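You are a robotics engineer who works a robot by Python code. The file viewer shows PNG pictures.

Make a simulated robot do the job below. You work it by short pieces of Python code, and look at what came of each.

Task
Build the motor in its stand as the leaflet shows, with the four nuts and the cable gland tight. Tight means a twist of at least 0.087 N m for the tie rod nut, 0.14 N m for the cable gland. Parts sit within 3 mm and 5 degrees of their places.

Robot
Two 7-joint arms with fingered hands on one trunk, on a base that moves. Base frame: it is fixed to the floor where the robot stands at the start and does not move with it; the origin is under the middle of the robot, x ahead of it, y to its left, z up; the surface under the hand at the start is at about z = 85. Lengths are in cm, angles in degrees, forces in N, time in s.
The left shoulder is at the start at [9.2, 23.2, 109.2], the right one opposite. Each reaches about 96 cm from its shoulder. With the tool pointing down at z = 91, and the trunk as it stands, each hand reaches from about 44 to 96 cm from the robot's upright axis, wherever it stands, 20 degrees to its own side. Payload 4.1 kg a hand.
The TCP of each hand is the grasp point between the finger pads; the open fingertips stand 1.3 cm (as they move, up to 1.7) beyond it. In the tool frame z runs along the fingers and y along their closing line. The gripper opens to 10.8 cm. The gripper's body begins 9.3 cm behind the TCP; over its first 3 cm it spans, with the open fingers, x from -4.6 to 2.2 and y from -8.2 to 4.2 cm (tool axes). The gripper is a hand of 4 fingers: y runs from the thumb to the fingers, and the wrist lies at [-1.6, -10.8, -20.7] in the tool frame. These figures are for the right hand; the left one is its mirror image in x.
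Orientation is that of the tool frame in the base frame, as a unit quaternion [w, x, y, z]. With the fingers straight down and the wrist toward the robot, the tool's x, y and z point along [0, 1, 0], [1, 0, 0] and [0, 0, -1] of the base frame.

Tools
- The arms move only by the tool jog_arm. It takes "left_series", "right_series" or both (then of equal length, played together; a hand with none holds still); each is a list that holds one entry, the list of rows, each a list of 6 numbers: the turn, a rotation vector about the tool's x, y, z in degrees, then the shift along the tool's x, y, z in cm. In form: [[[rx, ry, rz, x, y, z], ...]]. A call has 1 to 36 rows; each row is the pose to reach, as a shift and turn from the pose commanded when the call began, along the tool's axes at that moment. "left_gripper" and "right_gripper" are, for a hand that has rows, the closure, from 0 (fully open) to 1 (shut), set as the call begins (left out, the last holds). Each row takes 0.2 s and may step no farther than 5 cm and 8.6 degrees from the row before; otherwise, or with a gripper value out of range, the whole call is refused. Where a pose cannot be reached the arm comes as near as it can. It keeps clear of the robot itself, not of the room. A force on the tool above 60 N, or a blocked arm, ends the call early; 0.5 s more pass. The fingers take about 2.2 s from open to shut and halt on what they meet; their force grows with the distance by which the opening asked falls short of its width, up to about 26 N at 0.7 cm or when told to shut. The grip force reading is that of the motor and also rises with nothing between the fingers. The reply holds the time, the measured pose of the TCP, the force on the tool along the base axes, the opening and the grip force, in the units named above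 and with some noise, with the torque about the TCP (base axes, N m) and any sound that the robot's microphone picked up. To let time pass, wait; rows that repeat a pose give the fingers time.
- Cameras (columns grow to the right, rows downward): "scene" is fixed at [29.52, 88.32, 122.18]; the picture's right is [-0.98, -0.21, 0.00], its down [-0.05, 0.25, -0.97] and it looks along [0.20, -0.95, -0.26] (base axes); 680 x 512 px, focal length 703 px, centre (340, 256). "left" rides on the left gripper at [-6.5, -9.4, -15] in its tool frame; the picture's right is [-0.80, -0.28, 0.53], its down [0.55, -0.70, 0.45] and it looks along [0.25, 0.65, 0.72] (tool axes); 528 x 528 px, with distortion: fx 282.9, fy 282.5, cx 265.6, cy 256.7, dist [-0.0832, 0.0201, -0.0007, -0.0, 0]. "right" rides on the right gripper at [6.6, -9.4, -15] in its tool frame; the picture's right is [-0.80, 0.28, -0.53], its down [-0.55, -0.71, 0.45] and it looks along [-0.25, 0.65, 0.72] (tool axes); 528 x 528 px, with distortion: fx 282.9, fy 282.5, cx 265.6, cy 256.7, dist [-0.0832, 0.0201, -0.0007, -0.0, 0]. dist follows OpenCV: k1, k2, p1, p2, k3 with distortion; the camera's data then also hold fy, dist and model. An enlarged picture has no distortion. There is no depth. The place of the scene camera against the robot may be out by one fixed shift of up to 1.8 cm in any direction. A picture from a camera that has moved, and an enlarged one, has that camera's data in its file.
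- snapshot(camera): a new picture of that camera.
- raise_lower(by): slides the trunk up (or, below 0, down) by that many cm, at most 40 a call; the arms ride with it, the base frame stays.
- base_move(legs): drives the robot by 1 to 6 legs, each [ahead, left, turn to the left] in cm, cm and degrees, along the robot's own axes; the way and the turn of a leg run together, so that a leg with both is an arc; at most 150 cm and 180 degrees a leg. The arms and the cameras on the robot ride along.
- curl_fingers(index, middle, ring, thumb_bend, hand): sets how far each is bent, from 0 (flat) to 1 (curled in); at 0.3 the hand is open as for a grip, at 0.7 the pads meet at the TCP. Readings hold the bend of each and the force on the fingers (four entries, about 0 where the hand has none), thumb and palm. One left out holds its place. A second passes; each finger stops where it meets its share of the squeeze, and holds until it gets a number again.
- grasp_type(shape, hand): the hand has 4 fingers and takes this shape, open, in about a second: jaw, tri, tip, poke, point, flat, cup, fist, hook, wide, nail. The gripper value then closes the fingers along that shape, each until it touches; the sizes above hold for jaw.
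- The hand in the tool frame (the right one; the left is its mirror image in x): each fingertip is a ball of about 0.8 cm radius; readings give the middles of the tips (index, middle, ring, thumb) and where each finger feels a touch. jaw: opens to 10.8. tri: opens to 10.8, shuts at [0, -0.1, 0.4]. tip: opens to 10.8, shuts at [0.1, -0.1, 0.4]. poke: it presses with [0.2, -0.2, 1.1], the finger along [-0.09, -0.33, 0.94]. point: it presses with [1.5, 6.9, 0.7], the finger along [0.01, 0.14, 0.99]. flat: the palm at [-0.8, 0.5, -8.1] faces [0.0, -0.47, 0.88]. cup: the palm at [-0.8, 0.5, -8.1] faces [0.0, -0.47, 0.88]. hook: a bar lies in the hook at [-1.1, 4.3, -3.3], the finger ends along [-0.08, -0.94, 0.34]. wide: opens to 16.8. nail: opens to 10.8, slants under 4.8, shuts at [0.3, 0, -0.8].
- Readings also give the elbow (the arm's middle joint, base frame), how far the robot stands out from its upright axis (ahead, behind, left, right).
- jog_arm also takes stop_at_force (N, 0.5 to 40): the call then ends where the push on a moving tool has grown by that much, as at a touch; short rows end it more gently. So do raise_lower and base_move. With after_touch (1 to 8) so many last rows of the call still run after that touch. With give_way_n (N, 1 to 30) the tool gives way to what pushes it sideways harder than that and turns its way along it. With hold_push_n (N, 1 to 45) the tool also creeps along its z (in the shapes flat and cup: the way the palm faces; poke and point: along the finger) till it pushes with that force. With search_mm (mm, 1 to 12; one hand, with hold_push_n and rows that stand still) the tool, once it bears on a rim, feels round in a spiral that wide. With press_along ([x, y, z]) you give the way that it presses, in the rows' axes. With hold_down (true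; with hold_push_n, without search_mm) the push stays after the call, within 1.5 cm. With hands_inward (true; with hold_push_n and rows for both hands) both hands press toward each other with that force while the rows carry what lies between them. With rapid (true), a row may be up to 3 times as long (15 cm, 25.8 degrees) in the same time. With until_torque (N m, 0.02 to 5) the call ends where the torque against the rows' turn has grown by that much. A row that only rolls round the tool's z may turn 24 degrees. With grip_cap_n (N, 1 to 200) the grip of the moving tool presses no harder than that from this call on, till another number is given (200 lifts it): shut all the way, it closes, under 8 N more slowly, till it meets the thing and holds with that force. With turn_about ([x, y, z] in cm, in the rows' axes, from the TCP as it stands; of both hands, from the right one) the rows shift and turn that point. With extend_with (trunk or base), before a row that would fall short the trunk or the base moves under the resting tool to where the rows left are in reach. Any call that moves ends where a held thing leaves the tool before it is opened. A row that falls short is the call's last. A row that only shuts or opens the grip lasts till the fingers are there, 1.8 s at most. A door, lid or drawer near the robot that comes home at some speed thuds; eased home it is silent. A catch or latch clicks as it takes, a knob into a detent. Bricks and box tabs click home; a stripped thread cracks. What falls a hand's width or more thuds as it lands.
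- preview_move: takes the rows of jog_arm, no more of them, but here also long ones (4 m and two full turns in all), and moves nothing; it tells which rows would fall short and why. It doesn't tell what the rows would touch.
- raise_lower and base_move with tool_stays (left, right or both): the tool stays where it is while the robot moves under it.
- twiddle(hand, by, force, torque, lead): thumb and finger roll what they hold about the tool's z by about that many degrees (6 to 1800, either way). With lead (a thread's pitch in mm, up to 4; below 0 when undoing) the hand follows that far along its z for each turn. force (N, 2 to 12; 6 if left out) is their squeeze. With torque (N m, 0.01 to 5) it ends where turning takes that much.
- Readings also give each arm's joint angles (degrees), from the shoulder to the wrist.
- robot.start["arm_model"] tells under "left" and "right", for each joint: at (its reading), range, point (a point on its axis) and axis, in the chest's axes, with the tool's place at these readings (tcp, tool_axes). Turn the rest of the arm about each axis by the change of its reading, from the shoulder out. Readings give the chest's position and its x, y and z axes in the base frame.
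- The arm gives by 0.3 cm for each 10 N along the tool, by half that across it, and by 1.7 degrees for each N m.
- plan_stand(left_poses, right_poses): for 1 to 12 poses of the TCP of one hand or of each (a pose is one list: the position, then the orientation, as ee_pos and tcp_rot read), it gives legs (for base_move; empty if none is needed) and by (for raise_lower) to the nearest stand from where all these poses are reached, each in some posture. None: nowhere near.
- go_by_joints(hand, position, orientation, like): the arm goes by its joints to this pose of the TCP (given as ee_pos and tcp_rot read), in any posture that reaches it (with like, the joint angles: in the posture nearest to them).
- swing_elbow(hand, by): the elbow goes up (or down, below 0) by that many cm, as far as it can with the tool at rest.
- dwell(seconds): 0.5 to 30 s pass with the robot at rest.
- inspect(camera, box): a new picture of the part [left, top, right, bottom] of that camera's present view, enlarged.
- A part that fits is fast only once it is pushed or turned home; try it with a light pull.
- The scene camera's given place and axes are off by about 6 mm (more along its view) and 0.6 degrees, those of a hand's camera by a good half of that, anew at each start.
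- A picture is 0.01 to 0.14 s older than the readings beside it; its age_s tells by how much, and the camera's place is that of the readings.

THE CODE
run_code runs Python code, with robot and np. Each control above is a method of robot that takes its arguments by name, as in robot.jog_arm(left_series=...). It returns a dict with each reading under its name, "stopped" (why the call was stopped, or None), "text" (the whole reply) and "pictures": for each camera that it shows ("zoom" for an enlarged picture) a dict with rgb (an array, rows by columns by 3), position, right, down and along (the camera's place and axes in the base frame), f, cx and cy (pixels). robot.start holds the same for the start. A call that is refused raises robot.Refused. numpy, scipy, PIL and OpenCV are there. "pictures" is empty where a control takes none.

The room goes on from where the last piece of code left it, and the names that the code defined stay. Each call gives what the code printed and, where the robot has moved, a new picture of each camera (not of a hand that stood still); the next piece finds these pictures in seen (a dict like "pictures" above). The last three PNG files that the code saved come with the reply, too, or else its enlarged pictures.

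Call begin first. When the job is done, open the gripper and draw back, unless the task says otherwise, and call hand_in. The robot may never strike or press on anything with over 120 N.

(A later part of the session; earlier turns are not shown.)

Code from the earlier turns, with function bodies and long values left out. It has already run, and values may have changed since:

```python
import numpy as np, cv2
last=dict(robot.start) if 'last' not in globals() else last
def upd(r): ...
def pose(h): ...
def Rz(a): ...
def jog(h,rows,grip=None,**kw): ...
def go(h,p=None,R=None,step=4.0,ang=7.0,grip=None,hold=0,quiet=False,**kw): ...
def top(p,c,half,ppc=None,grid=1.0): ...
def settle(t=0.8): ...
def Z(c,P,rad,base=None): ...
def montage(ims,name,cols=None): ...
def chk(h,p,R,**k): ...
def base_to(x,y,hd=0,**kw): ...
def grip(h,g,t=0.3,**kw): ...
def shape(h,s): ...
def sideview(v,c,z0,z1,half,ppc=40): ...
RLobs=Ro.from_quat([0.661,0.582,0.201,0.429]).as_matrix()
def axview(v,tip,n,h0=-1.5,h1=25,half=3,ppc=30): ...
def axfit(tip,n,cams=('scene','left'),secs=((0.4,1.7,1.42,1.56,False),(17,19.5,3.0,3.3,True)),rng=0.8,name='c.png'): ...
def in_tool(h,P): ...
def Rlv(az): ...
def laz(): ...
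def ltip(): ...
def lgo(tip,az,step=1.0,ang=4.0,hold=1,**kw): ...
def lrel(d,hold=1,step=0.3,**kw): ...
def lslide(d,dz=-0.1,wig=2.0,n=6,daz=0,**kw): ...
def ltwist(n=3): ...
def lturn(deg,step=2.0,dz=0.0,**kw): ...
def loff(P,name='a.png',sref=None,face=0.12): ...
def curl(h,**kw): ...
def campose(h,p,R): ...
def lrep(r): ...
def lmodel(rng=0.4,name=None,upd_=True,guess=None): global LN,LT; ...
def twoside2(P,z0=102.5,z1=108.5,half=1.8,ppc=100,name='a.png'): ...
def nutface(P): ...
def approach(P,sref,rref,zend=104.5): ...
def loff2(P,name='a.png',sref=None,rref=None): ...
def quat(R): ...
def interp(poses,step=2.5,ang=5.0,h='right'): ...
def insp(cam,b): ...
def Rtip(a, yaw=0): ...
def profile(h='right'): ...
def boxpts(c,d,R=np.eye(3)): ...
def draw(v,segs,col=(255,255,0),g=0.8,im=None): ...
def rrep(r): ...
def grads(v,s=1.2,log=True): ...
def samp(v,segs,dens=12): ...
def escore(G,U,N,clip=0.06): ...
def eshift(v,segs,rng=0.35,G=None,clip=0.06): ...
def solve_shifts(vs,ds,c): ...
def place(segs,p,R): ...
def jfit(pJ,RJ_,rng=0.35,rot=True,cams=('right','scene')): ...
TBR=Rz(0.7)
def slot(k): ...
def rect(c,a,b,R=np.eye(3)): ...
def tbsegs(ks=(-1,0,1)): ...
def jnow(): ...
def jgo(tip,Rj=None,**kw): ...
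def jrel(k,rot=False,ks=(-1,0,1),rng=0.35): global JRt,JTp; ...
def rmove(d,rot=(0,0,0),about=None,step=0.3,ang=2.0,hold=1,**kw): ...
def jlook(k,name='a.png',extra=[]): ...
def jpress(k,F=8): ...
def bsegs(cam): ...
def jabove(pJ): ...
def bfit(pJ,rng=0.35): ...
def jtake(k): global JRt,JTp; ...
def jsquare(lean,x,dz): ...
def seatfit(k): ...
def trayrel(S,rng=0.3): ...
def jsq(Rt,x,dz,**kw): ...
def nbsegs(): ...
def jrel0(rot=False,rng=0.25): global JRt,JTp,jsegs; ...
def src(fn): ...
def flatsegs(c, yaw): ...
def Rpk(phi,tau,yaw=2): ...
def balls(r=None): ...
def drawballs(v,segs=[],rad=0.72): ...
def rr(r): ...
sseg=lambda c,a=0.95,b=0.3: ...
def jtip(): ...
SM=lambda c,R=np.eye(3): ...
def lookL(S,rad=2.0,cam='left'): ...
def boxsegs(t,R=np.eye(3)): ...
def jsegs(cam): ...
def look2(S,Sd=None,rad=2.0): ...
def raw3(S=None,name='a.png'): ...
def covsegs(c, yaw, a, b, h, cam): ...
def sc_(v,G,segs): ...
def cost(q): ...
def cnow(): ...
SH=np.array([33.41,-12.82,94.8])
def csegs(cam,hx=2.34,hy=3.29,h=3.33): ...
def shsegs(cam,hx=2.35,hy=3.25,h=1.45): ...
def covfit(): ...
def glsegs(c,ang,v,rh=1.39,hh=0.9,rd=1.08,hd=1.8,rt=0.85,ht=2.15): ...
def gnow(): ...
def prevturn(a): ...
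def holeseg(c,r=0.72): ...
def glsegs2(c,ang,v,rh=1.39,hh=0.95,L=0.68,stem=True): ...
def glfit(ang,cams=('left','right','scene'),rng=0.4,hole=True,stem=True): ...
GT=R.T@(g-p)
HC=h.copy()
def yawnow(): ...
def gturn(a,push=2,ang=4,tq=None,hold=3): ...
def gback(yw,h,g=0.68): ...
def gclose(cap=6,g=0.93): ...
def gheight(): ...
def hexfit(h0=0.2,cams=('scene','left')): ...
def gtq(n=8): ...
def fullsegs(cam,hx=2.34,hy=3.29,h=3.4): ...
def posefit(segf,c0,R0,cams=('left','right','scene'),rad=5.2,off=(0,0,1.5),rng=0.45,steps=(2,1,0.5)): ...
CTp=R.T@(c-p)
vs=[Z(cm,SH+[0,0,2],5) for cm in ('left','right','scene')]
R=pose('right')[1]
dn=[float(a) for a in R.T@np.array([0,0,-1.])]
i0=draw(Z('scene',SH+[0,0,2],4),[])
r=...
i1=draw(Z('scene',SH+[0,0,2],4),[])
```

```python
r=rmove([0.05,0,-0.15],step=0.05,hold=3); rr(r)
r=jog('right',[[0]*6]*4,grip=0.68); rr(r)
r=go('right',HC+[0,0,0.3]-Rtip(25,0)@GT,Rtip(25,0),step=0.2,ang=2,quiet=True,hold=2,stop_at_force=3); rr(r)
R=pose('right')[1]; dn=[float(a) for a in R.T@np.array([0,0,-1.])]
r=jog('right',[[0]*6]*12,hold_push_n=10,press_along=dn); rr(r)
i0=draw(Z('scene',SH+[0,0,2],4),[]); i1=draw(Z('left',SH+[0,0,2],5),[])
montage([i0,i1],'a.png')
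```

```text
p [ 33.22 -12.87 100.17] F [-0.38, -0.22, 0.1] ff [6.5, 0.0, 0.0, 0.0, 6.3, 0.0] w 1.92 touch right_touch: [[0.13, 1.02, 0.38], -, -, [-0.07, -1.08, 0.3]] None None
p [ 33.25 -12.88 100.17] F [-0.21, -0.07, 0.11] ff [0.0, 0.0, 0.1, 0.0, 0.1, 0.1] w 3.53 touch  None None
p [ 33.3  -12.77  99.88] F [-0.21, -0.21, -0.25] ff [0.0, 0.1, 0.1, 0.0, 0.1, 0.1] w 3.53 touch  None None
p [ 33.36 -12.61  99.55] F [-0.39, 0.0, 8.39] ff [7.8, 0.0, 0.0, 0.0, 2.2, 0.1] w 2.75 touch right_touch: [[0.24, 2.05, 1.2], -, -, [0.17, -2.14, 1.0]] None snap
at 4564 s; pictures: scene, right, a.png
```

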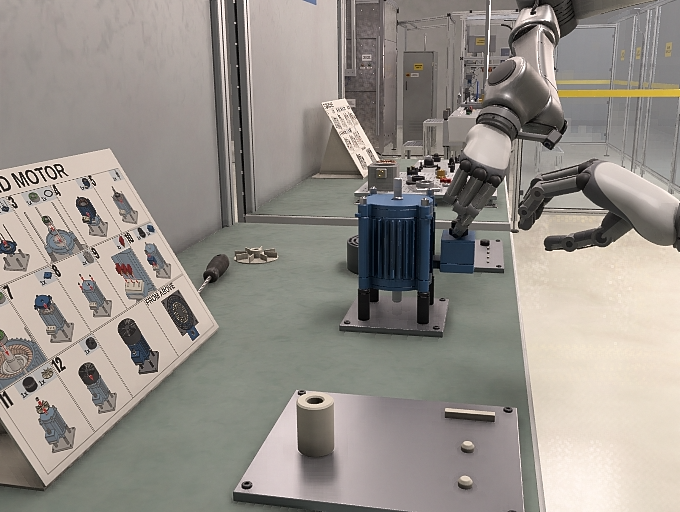

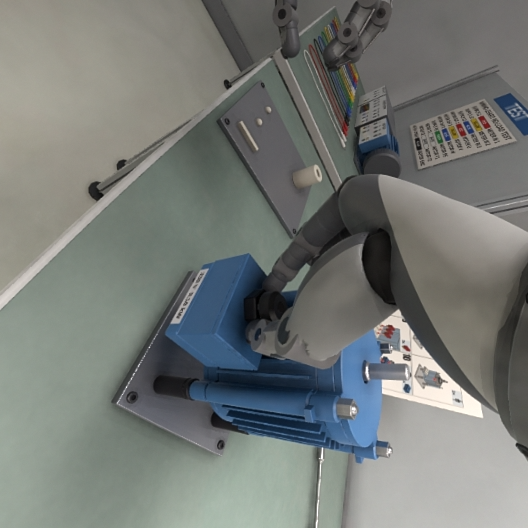

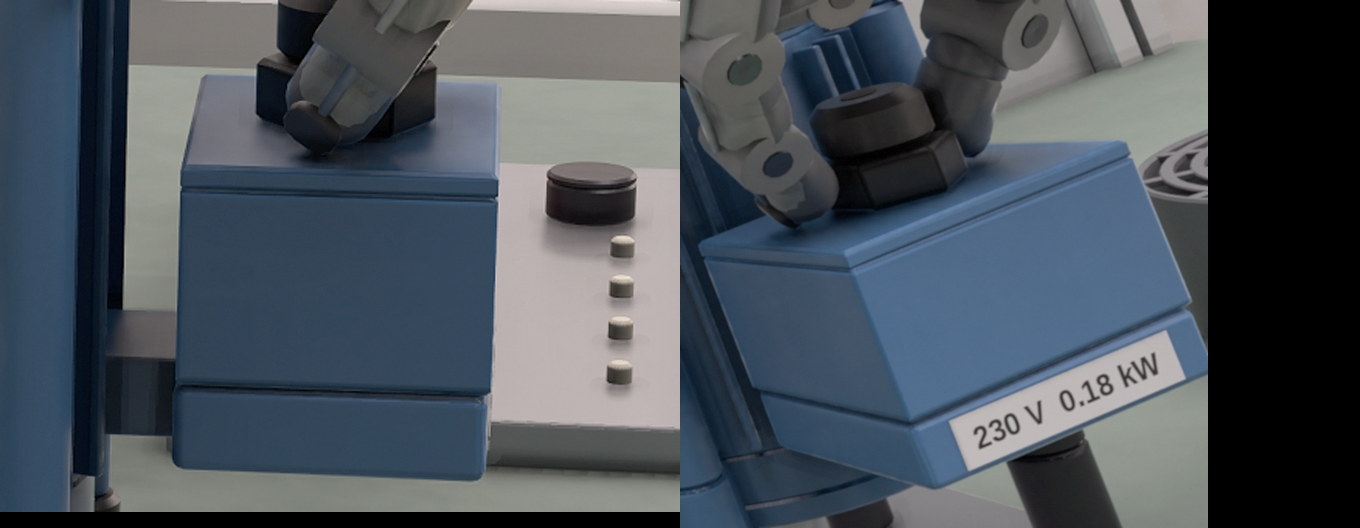

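```python
r=rmove([0,0,0.6],step=0.15,hold=0); r=rmove([-1.5,0,3.5],step=0.6,hold=2)
a,hh=hexfit(0.05); ims=hexfit.ims
c,Rc=posefit(fullsegs,SH.copy(),TBR,steps=(1,0.5))
v=Z('right',HC+[0,0,1],2.6)
montage(ims+[draw(v,glsegs2(HC+[0,0,0.05],a+30,v,stem=False),g=0.6)],'a.png',3)
```

```text
hex yaw 5 height -0.03 0.62
pos [ 33.4  -12.83  94.94] res 0.20 rot [0.  0.  1.7] [0.241, 0.225, 0.241]
at 4567 s; pictures: scene, right, a.png
```

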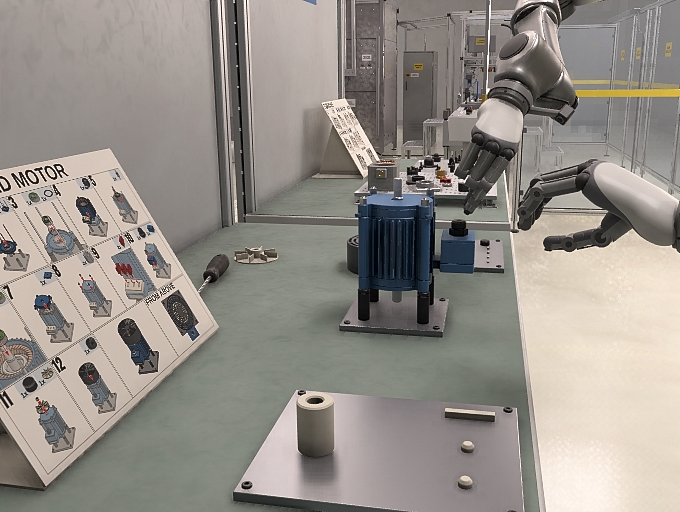

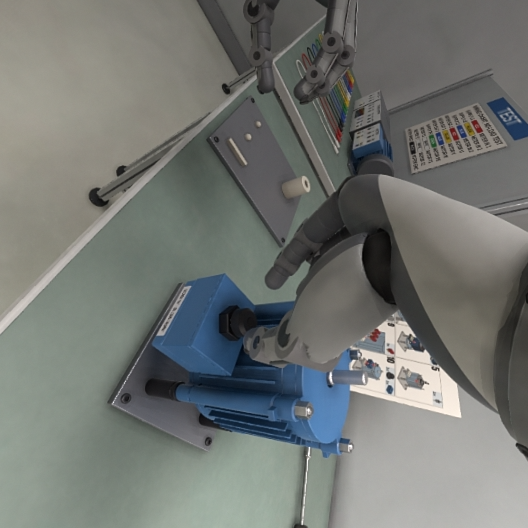

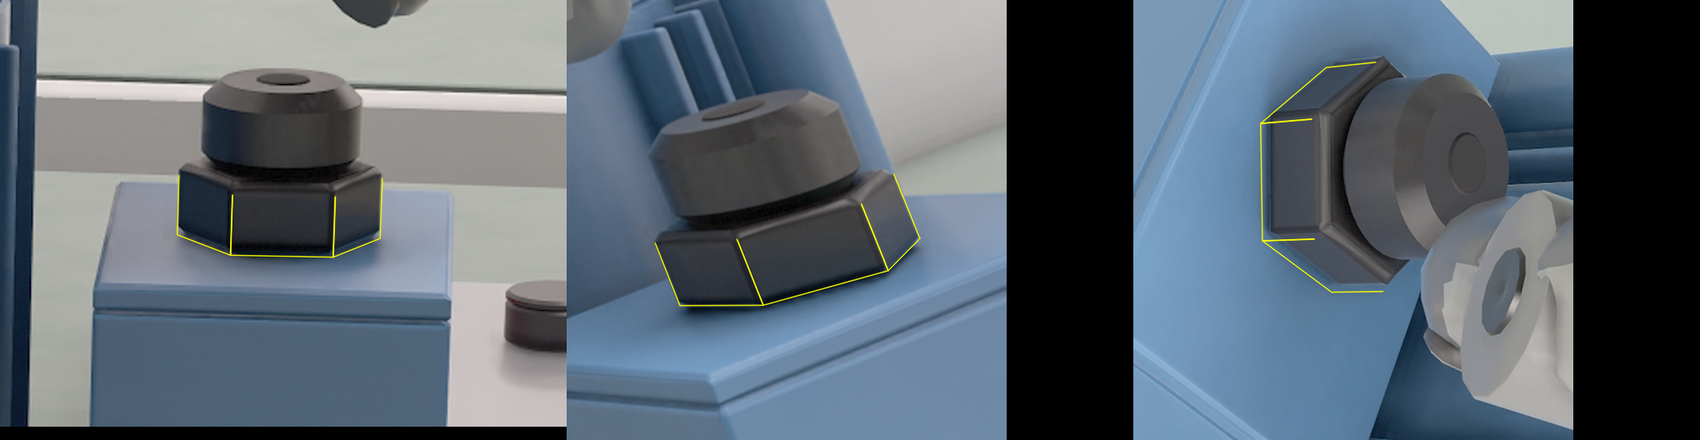

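```python
r=shape('right','tri'); r=grip('right',0.66,grip_cap_n=6)
R3=Rtip(12,35); G3=np.array([0.05,0.05,0.5])
print(chk('right',HC+[0,0,1.7],R3),chk('right',HC+[0,0,1.7],Rtip(12,5)))
r=go('right',HC+[-0.4,-0.3,4.5]-R3@G3,R3,step=0.8,ang=4,quiet=True,hold=1,stop_at_force=3); rr(r)
r=go('right',HC+[0,0,1.35]-R3@G3,R3,step=0.25,quiet=True,hold=4,stop_at_force=2.5); rr(r)
p,R=pose('right'); print([(p+R@x-HC).round(2) for x in np.array(last['right_fingertips'])])
vs=[Z(cm,HC+[0,0,2],4.5) for cm in ('left','right','scene')]
montage([draw(v,[],g=0.7) for v in vs],'a.png',3)
```

```text
grip 0.66 w 3.7 gf 0.0 ff [0.1, 0.0, 0.0, 0.1, 0.1, 0.0] tips [[0.9, 2.64, 0.46], [-0.94, 2.6, 0.37], [-2.65, -0.72, -5.89], [-0.16, -2.69, 0.3]] F [-0.5, 0.6, -0.4]
chk [ 33.39 -12.85 100.03] q [ 67.  28. -74.  89. 100. -55. -66.] e0.00 m51 minz 98.3 elbow [ 19. -52. 128.]
chk [ 33.39 -12.85 100.03] q [ 66.  33. -82. 102.  66. -40. -14.] e0.00 m42 minz 98.3 elbow [ 18. -55. 128.]
True True
p [ 33.24 -13.38 103.29] F None ff [0.0, 0.1, 0.0, 0.1, 0.0, 0.0] w 3.7 touch  None None
p [ 33.32 -13.01 100.33] F [0.01, -0.01, 0.0] ff [0.0, 0.1, 0.0, 0.0, 0.0, 0.0] w 3.7 touch  None None
[array([-2.23,  1.55,  1.36]), array([-0.75,  2.54,  1.83]), array([1.44, 0.04, 8.32]), array([ 1.66, -2.24,  1.74])]
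at 4577 s; pictures: scene, right, a.png
```

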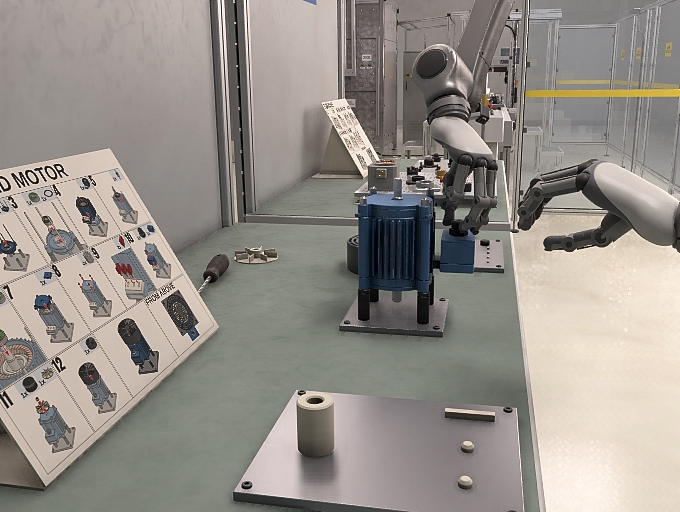

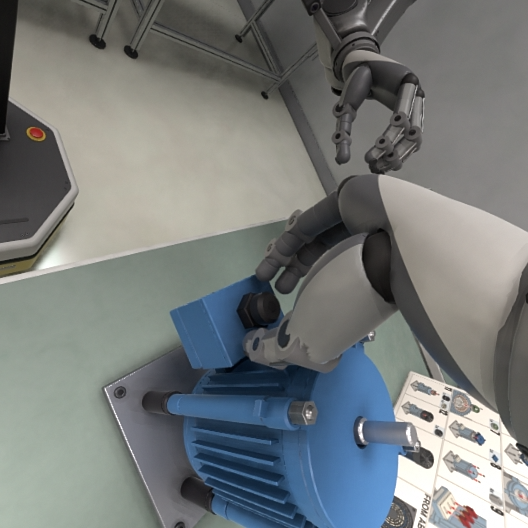

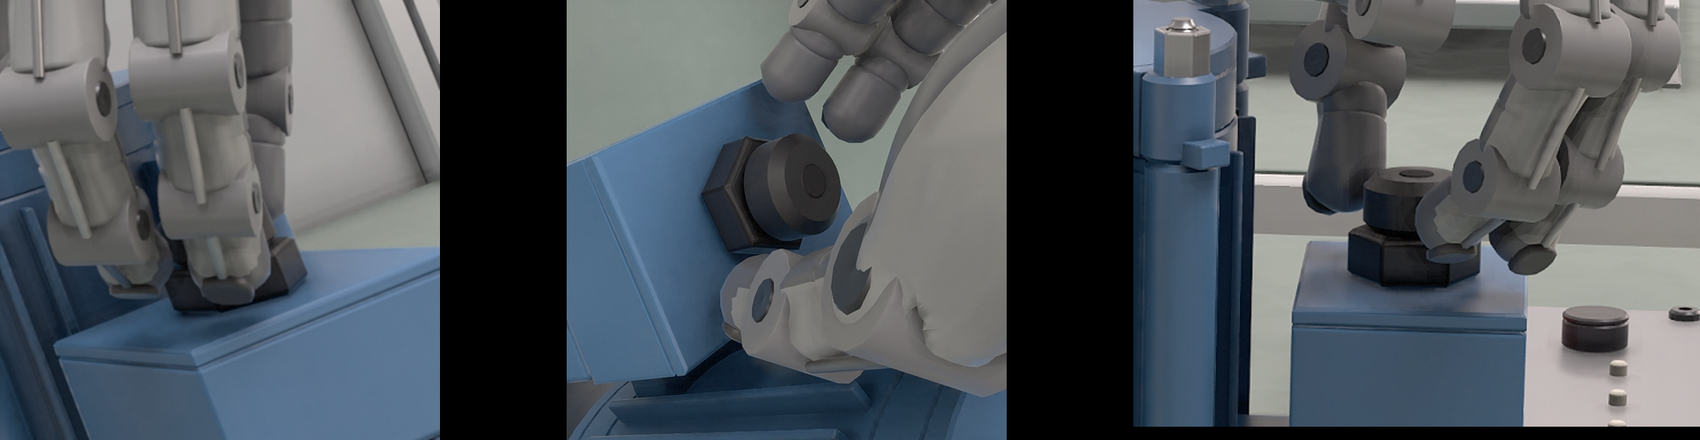

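```python
r=rmove([-0.03,0.03,-0.32],step=0.1,hold=4,stop_at_force=2.5); rr(r)
r=jog('right',[[0]*6]*8,grip=0.88,grip_cap_n=6); rr(r)
F=np.array(r['right_mean force'])
if np.hypot(F[0],F[1])>1: r=rmove([F[0]*0.03,F[1]*0.03,0],step=0.05,hold=4); rr(r)
r=jog('right',[[0]*6]*6,grip=0.91,grip_cap_n=16); rr(r)
vs=[Z(cm,HC+[0,0,1.2],3.2) for cm in ('left','right','scene')]
montage([draw(v,[],g=0.7) for v in vs],'a.png',3)
```

```text
p [ 33.22 -12.88  99.9 ] F [-0.25, 0.02, -0.08] ff [0.0, 0.1, 0.0, 0.0, 0.0, 0.0] w 3.7 touch  None None
p [ 33.4  -12.81  99.92] F [1.58, -2.07, 0.83] ff [0.3, 0.4, 0.1, 0.1, 3.2, 0.1] w 2.21 touch right_touch: [[0.77, 0.97, 0.58], [-0.68, 0.87, 0.3], -, [0.01, -1.37, 0.72]] None None
p [ 33.4  -12.81  99.94] F [1.98, -2.49, 1.52] ff [0.1, 0.6, 0.1, 0.1, 3.7, 0.1] w 2.18 touch right_touch: [-, [-0.75, 0.86, 0.33], -, [0.04, -1.37, 0.67]] None None
p [ 33.39 -12.8   99.96] F [1.75, -2.51, 1.45] ff [0.6, 0.7, 0.0, 0.0, 4.5, 0.1] w 2.1 touch right_touch: [[0.66, 0.83, 0.62], [-0.66, 0.88, 0.23], -, [-0.04, -1.4, 0.71]] None None
at 4586 s; pictures: scene, right, a.png
```

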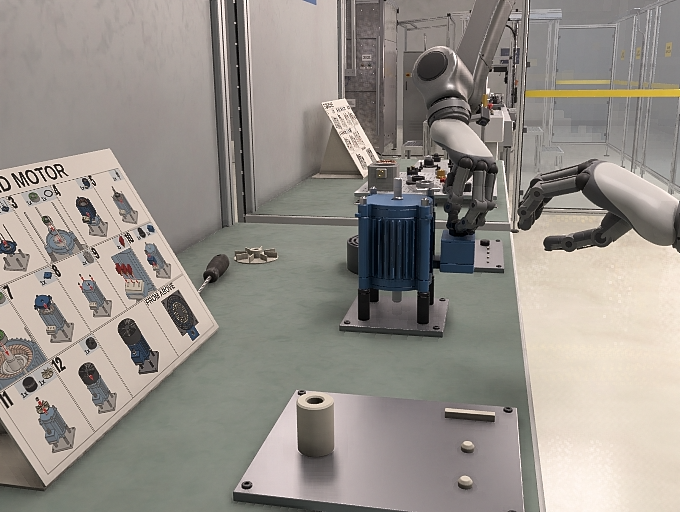

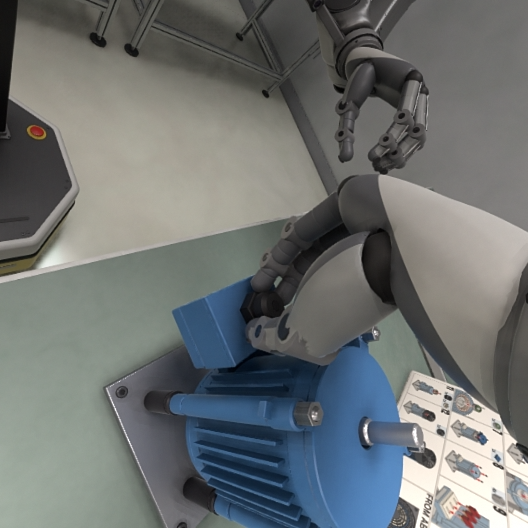

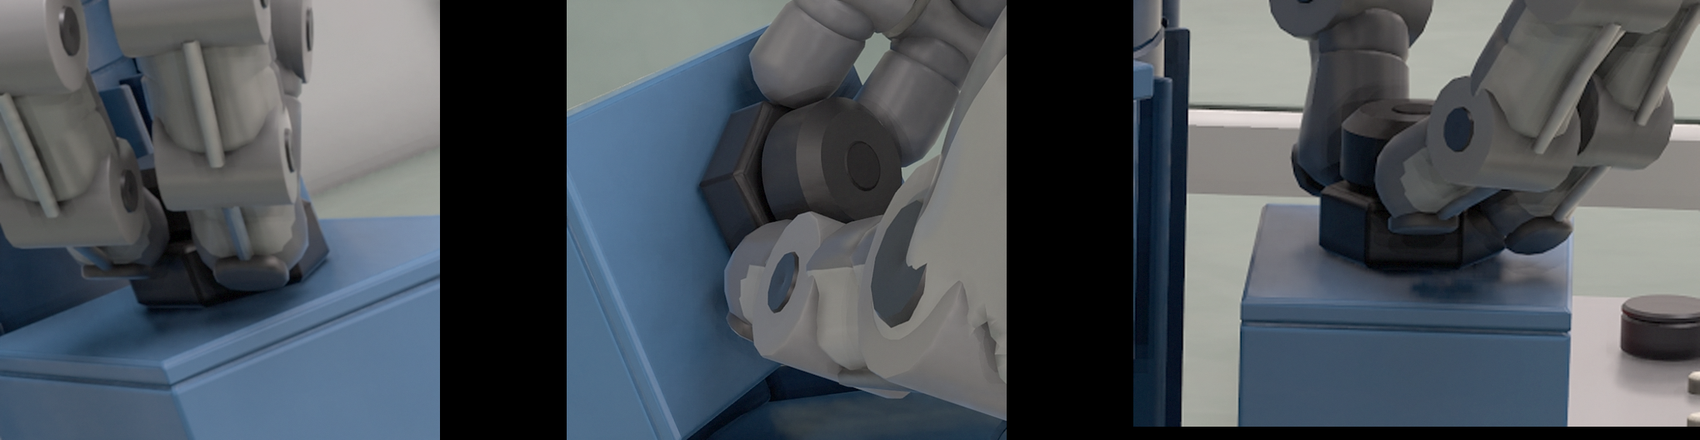

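```python
r=rmove([0.09,-0.12,0],step=0.05,hold=4); rr(r)
r=jog('right',[[0]*6]*6,grip=1.0,grip_cap_n=10); rr(r)
F=np.array(r['right_mean force'])
if np.hypot(F[0],F[1])>1.2: r=rmove([F[0]*0.03,F[1]*0.03,0],step=0.05,hold=4); rr(r)
r=jog('right',[[0]*6]*6,grip=1.0,grip_cap_n=15); rr(r)
vs=[Z(cm,HC+[0,0,1.2],3.2) for cm in ('left','right','scene')]
montage([draw(v,[],g=0.7) for v in vs],'a.png',3)
```

```text
p [ 33.3  -12.98  99.99] F [0.59, -1.48, 1.42] ff [1.6, 1.7, 0.1, 0.1, 4.8, 0.0] w 1.78 touch right_touch: [[0.6, 0.93, 0.72], [-0.71, 0.96, 0.34], -, [-0.08, -1.27, 0.64]] None None
p [ 33.32 -12.99  99.98] F [-0.12, -0.57, 1.69] ff [1.9, 1.9, 0.0, 0.0, 4.2, 0.1] w 1.85 touch right_touch: [[0.7, 0.99, 0.71], [-0.69, 0.95, 0.27], -, [0.0, -1.31, 0.7]] None None
p [ 33.31 -12.99  99.99] F [0.11, -0.47, 1.87] ff [1.6, 1.9, 0.0, 0.0, 4.4, 0.1] w 1.81 touch right_touch: [[0.7, 1.0, 0.73], [-0.73, 0.98, 0.26], -, [-0.02, -1.36, 0.68]] None None
at 4591 s; pictures: scene, a.png
```

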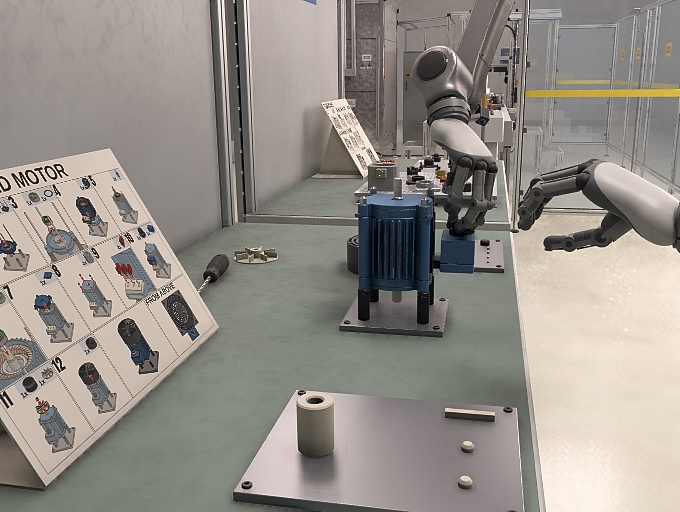

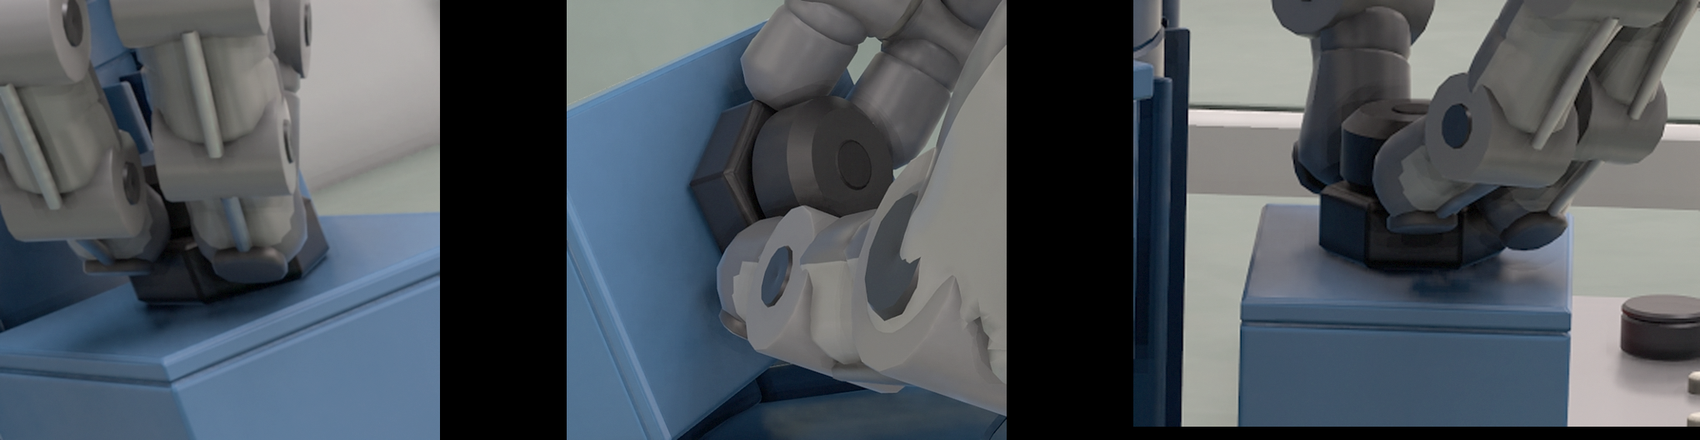

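```python
r=jog('right',[[0]*6]*3,grip=0.74); 
r=rmove([0,0,0.25],step=0.08,hold=3); rr(r)
r=jog('right',[[0]*6]*8,grip=1.0,grip_cap_n=7); rr(r)
F=np.array(r['right_mean force'])
if np.hypot(F[0],F[1])>1.2: r=rmove([F[0]*0.04,F[1]*0.04,0],step=0.05,hold=4); rr(r)
r=jog('right',[[0]*6]*6,grip=1.0,grip_cap_n=15); rr(r); print(r['right_grip_force'])
vs=[Z(cm,HC+[0,0,1.2],3.2) for cm in ('left','right','scene')]
montage([draw(v,[],g=0.7) for v in vs],'a.png',3)
```

```text
p [ 33.36 -13.03 100.06] F [-0.01, -0.21, 0.05] ff [0.0, 0.1, 0.0, 0.0, 0.0, 0.1] w 2.72 touch  None None
p [ 33.34 -13.04 100.05] F [0.12, 0.79, 0.54] ff [4.7, 2.7, 0.0, 0.0, 6.3, 0.0] w 1.4 touch right_touch: [[0.8, 0.95, 0.78], [-0.74, 1.01, 0.4], -, [-0.07, -1.14, 0.36]] None None
p [ 33.34 -13.05 100.05] F [0.45, 0.66, 1.32] ff [7.4, 5.9, 0.1, 0.0, 13.7, 0.1] w 1.26 touch right_touch: [[0.82, 0.91, 0.87], [-0.72, 1.02, 0.44], -, [-0.02, -1.11, 0.35]] None None
14.7
at 4599 s; pictures: scene, right, a.png
```

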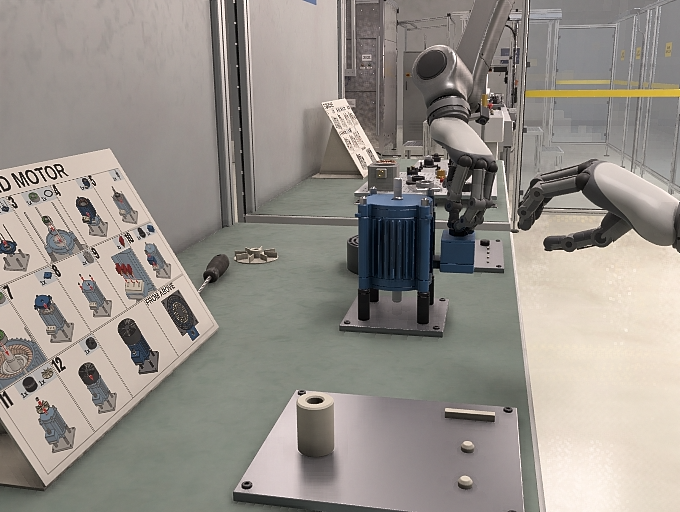

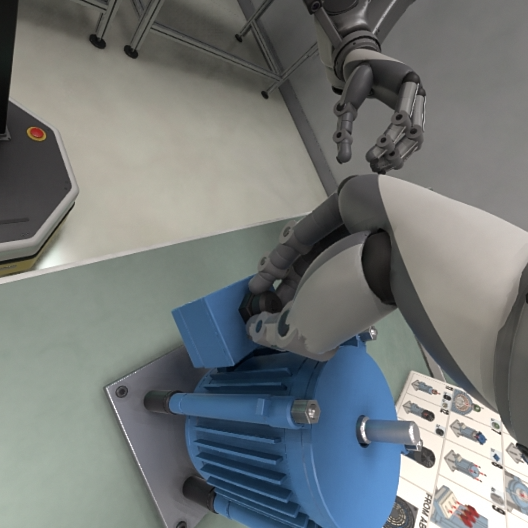

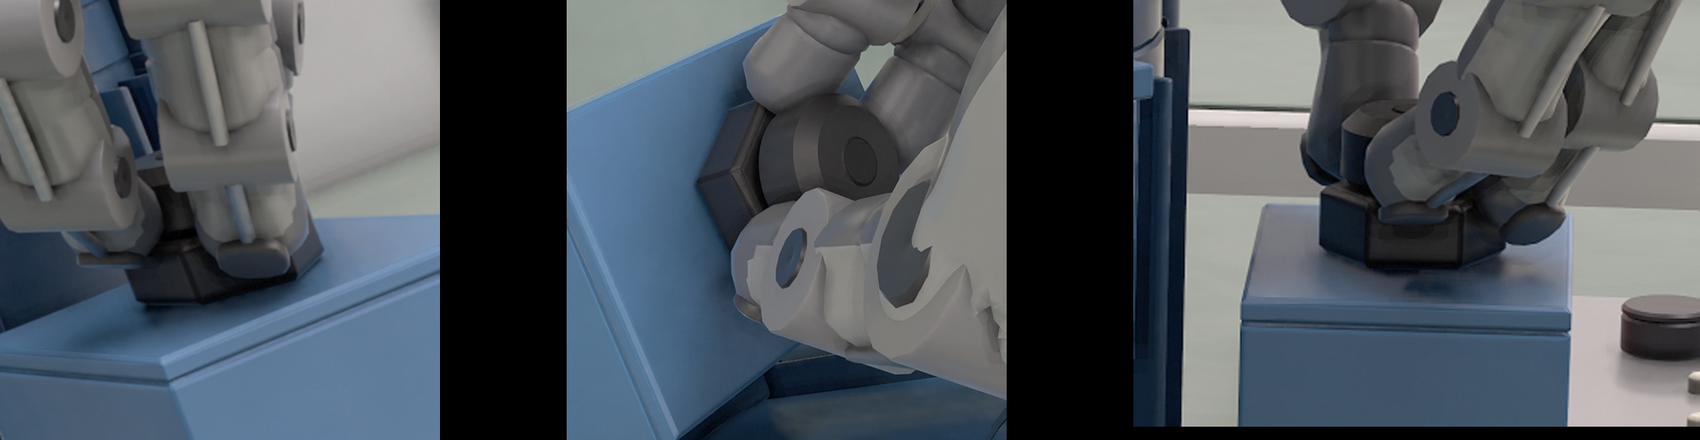

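```python
G3=np.array([0.0,0.1,0.5])
r=jog('right',[[0]*6]*5,grip=1.0,grip_cap_n=19); rr(r); w0=r['right_gripper_width']
def bad(r): 
    F=np.array(r.get('right_mean force') or r['right_wrist_force']); return np.hypot(F[0],F[1])>6 or abs(F[2])>8 or r['right_gripper_width']<w0-0.45
log=[]
if not bad(r):
  for i in range(9):
    r=rmove([0,0,0],rot=(0,0,-3),about=G3,ang=1.0,hold=3,stop_at_force=6)
    T=[];ok=not bad(r)
    for j in range(4):
        if not ok: break
        r=robot.dwell(seconds=0.5); upd(r); T.append(r['right_torque'][2]); ok=not bad(r)
    rr(r); print('  yaw %.0f'%yawnow(),'Tz',T,np.mean(T).round(3) if T else None)
    if not ok: print('ABORT'); r=jog('right',[[0]*6]*3,grip=0.7); break
    if np.mean(T)>0.21: break
    F=np.array(r['right_mean force'])
    if np.hypot(F[0],F[1])>2.5: r=rmove([F[0]*0.015,F[1]*0.015,0],step=0.05,hold=1)
a,hh=hexfit(0.05); montage(hexfit.ims,'a.png')
```

```text
p [ 33.32 -13.05 100.04] F [0.05, 0.47, 0.84] ff [10.3, 8.2, 0.0, 0.1, 17.3, 0.0] w 1.27 touch right_touch: [[0.79, 0.95, 0.66], [-0.65, 1.01, 0.36], -, [-0.05, -1.16, 0.35]] None None
p [ 33.31 -13.05 100.05] F [0.12, 1.7, 0.58] ff [11.1, 8.2, 0.0, 0.0, 15.4, 0.0] w 1.25 touch right_touch: [[0.72, 0.9, 0.71], [-0.74, 0.99, 0.41], -, [-0.08, -1.08, 0.27]] None None
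  yaw 32 Tz [0.08, 0.05, 0.05, 0.09] 0.068
p [ 33.31 -13.06 100.05] F [-1.27, 3.23, 0.26] ff [12.5, 7.8, 0.0, 0.0, 13.7, 0.0] w 1.25 touch right_touch: [[0.69, 0.94, 0.61], [-0.65, 1.0, 0.4], -, [-0.07, -1.12, 0.34]] None None
  yaw 29 Tz [0.21, 0.21, 0.17, 0.2] 0.198
p [ 33.35 -13.02 100.18] F [2.56, 1.13, 0.39] ff [10.9, 9.1, 0.1, 0.0, 15.6, 0.1] w 1.28 touch right_touch: [[0.74, 0.81, 0.61], [-0.67, 1.03, 0.46], -, [0.07, -1.1, 0.26]] None None
  yaw 26 Tz [0.17, 0.17, 0.13, 0.13] 0.15
p [ 33.33 -13.   100.2 ] F [1.67, 1.47, -0.42] ff [11.4, 10.6, 0.1, 0.1, 14.7, 0.0] w 1.27 touch right_touch: [[0.68, 0.82, 0.65], [-0.48, 0.97, 0.62], -, [-0.02, -1.09, 0.33]] None None
  yaw 23 Tz [0.2, 0.18, 0.17, 0.15] 0.175
p [ 33.22 -12.95 100.15] F [0.04, -1.52, -0.17] ff [9.7, 8.5, 0.0, 0.0, 14.5, 0.1] w 1.31 touch right_touch: [[0.66, 0.85, 0.6], [-0.66, 1.06, 0.52], -, [-0.05, -1.19, 0.34]] None None
  yaw 20 Tz [0.15, 0.12, 0.17, 0.17] 0.153
p [ 33.2  -12.95 100.15] F [-2.03, 0.87, 0.33] ff [10.0, 9.8, 0.0, 0.0, 13.3, 0.1] w 1.36 touch right_touch: [[0.56, 0.77, 0.58], [-0.64, 0.99, 0.55], -, [-0.11, -1.08, 0.33]] None None
  yaw 17 Tz [0.18, 0.19, 0.24, 0.2] 0.202
p [ 33.22 -12.94 100.16] F [-2.78, 0.08, 0.23] ff [10.7, 10.7, 0.1, 0.0, 13.4, 0.0] w 1.33 touch right_touch: [[0.66, 0.74, 0.58], [-0.52, 0.97, 0.54], -, [-0.11, -1.11, 0.3]] None None
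  yaw 14 Tz [0.17, 0.18, 0.2, 0.19] 0.185
p [ 33.25 -12.91 100.17] F [-1.45, 0.26, -0.45] ff [12.0, 11.5, 0.0, 0.0, 14.8, 0.1] w 1.35 touch right_touch: [[0.72, 0.69, 0.55], [-0.63, 1.02, 0.57], -, [-0.06, -1.07, 0.29]] None None
  yaw 11 Tz [0.21, 0.11, 0.14, 0.13] 0.148
p [ 33.24 -12.9  100.17] F [-2.44, 0.24, 0.24] ff [12.1, 11.1, 0.0, 0.0, 14.1, 0.1] w 1.35 touch right_touch: [[0.65, 0.73, 0.58], [-0.48, 1.13, 0.57], -, [-0.01, -1.14, 0.31]] None None
  yaw 8 Tz [0.22, 0.23, 0.21, 0.24] 0.225
hex yaw -2 height 0.06 0.57
at 4637 s; pictures: scene, right, a.png
```

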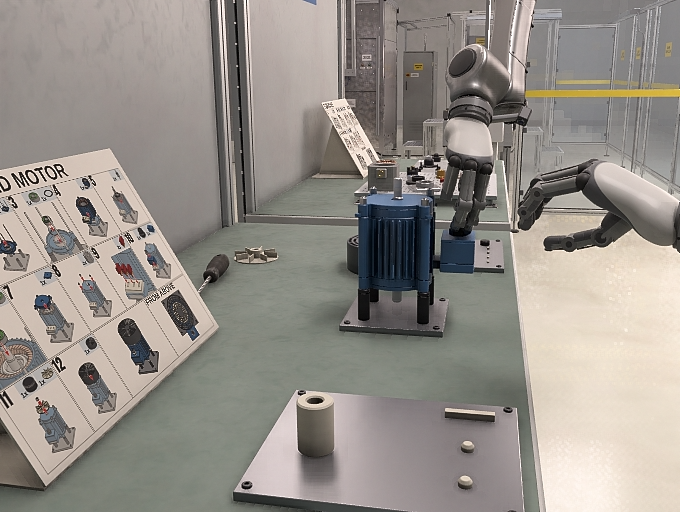

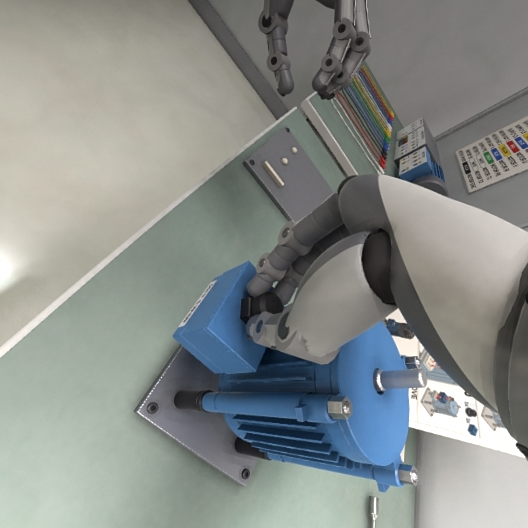

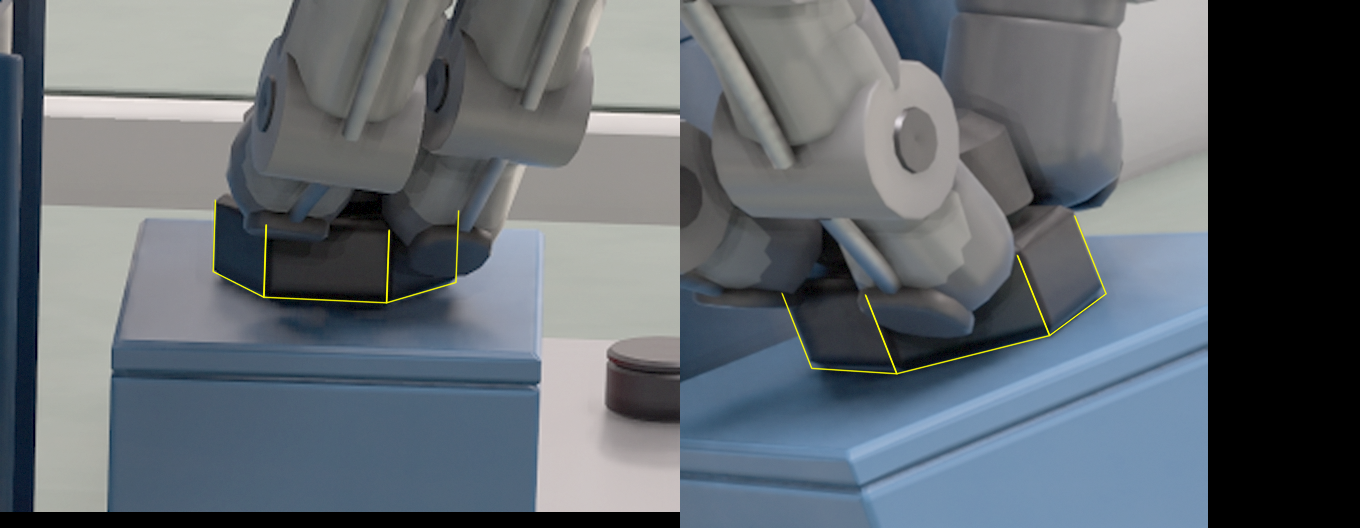

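```python
r=rmove([0,0,0],rot=(0,0,1.5),about=G3,ang=0.75,hold=1)
r=jog('right',[[0]*6]*4,grip=0.66); rr(r)
r=rmove([-0.2,0,2.0],step=0.4,hold=0); r=rmove([-2.5,0,3.5],step=0.8,hold=2)
a,hh=hexfit(0.05)
c,Rc=posefit(fullsegs,SH.copy(),TBR,steps=(1,0.5))
vs=[Z(cm,SH+[0,0,2],4.6) for cm in ('left','right','scene')]
montage([draw(v,[]) for v in vs],'a.png',3)
```

```text
p [ 33.32 -12.92 100.22] F [-0.78, 0.22, -0.75] ff [0.0, 0.0, 0.0, 0.0, 0.0, 0.0] w 3.78 touch  None None
hex yaw 1 height 0.05 0.63
pos [ 33.33 -12.78  94.88] res 0.27 rot [1.  0.5 1.7] [0.239, 0.236, 0.242]
at 4643 s; pictures: scene, right, a.png
```

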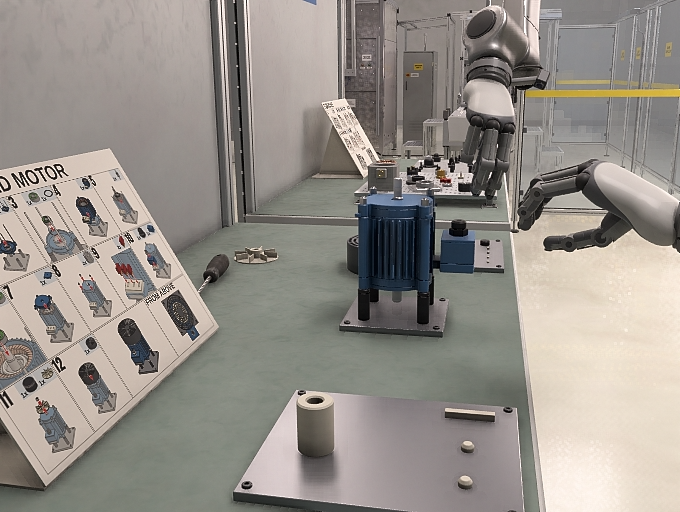

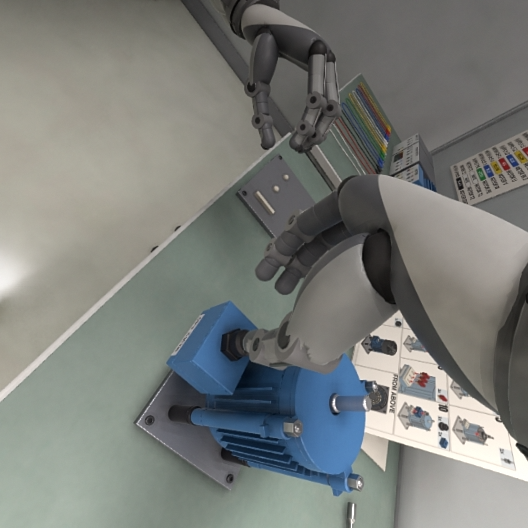

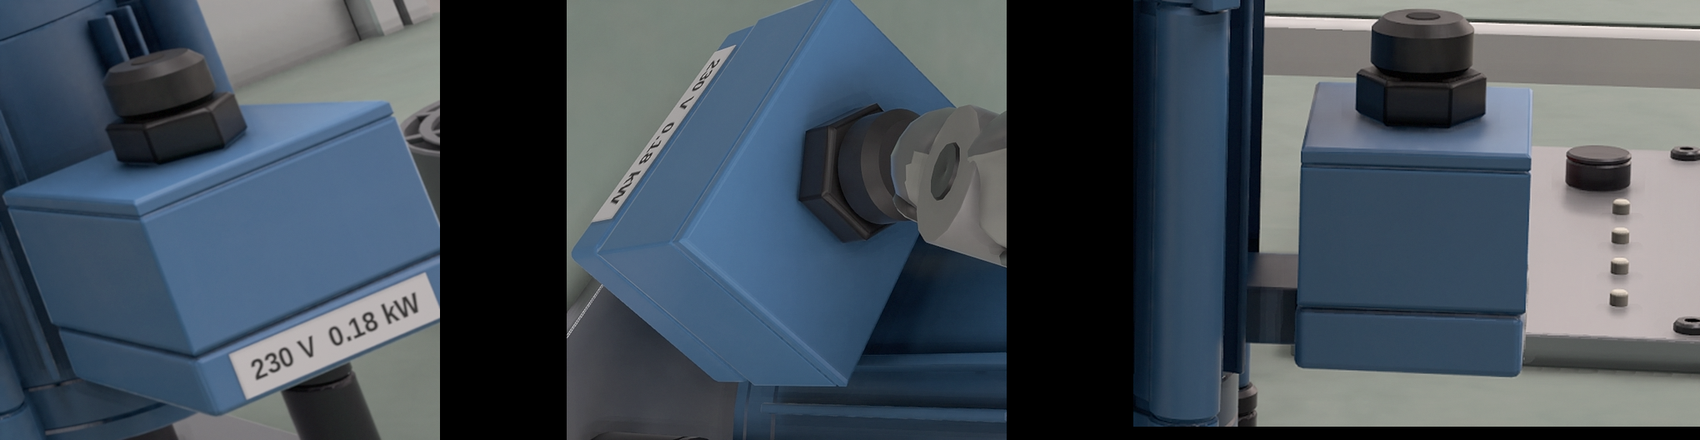

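```python
r=go('right',np.array([32,-35,112.]),Rpk(0,0,30),step=3,ang=7,quiet=True)
r=go('left',np.array([18,14,116.]),Rz(-8)@RLobs,step=3,quiet=True)
i1=robot.inspect(camera='scene',box=[0,345,130,475])['pictures']['zoom']
r=base_to(-6.5,-20.2,0); print(last['robot x, y, heading'] if 'robot x, y, heading' in last else '')
FN=np.array([76.5,-43,85.25])
print(chk('right',FN+[-3,-3,12],Rpk(0,-10,0)))
r=go('right',FN+[0,-5,13],Rpk(0,0,0),step=3,ang=7,quiet=True,hold=2)
f1=Z('right',FN+[0,0,1],5.5); f2=Z('scene',FN+[0,0,1],5.5)
montage([draw(i1,[]),draw(f1,[]),draw(f2,[])],'a.png',3)
```

```text
base [-6.03, -20.21, -0.2] None
[-6.03, -20.21, -0.2]
chk [ 73.5  -46.    97.25] q [ 62.  40. -77.  65.  59. -50.  48.] e0.00 m63 minz 94.7 elbow [ 36. -60. 129.]
True
at 4653 s; pictures: scene, right, left, a.png
```

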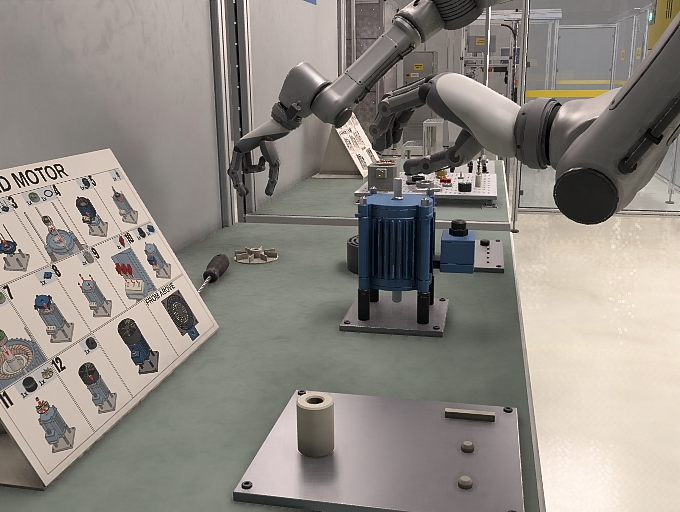

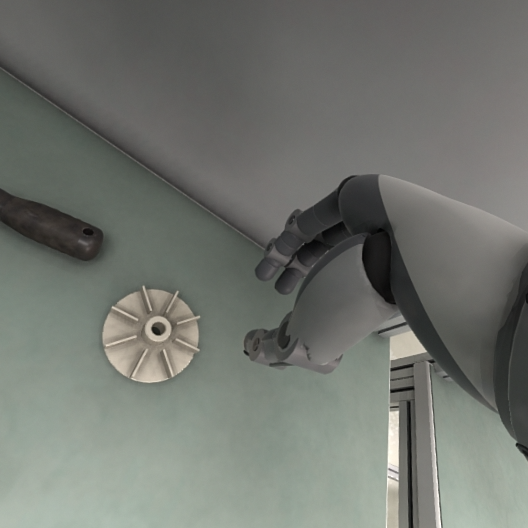

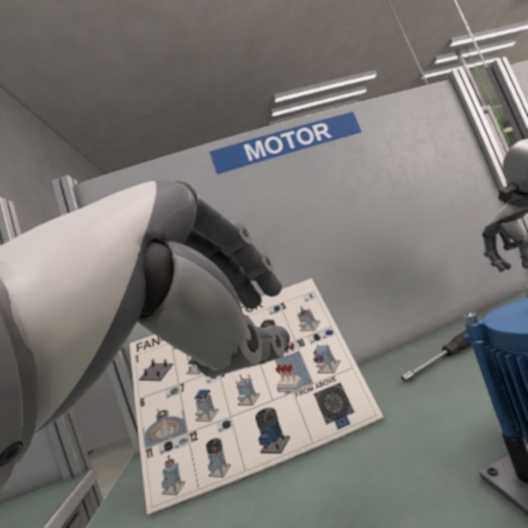

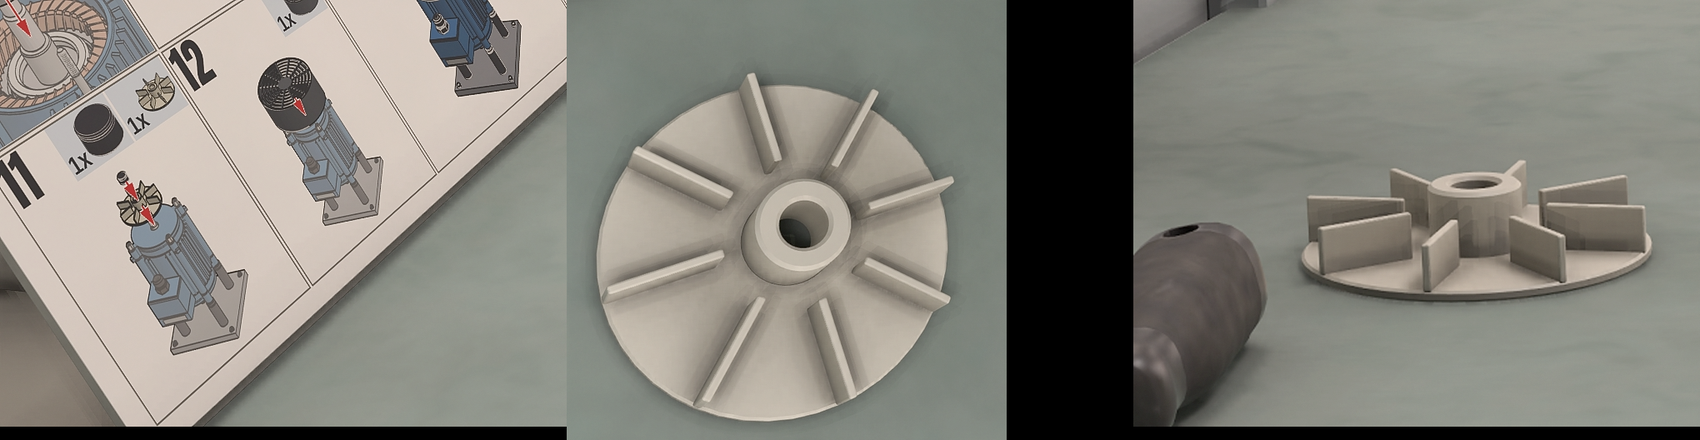

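```python
def circ(c,r,a0=0,a1=360,n=41): t=np.radians(np.linspace(a0,a1,n)); return np.c_[r*np.cos(t),r*np.sin(t),0*t]+c
r=go('right',FN+[2,-9,9],Rpk(10,0,0),step=3,ang=7,quiet=True,hold=2)
f3=Z('right',FN+[0,0,1],5.5)
montage([top(f1,FN+[0,0,0.2],5,ppc=55),top(f1,FN+[0,0,2.0],5,ppc=55),top(f3,FN+[0,0,2.0],5,ppc=55),sideview(f2,FN,84,89,5,ppc=55)],'a.png',2)
```

```text
at 4654 s; pictures: scene, right, a.png
```

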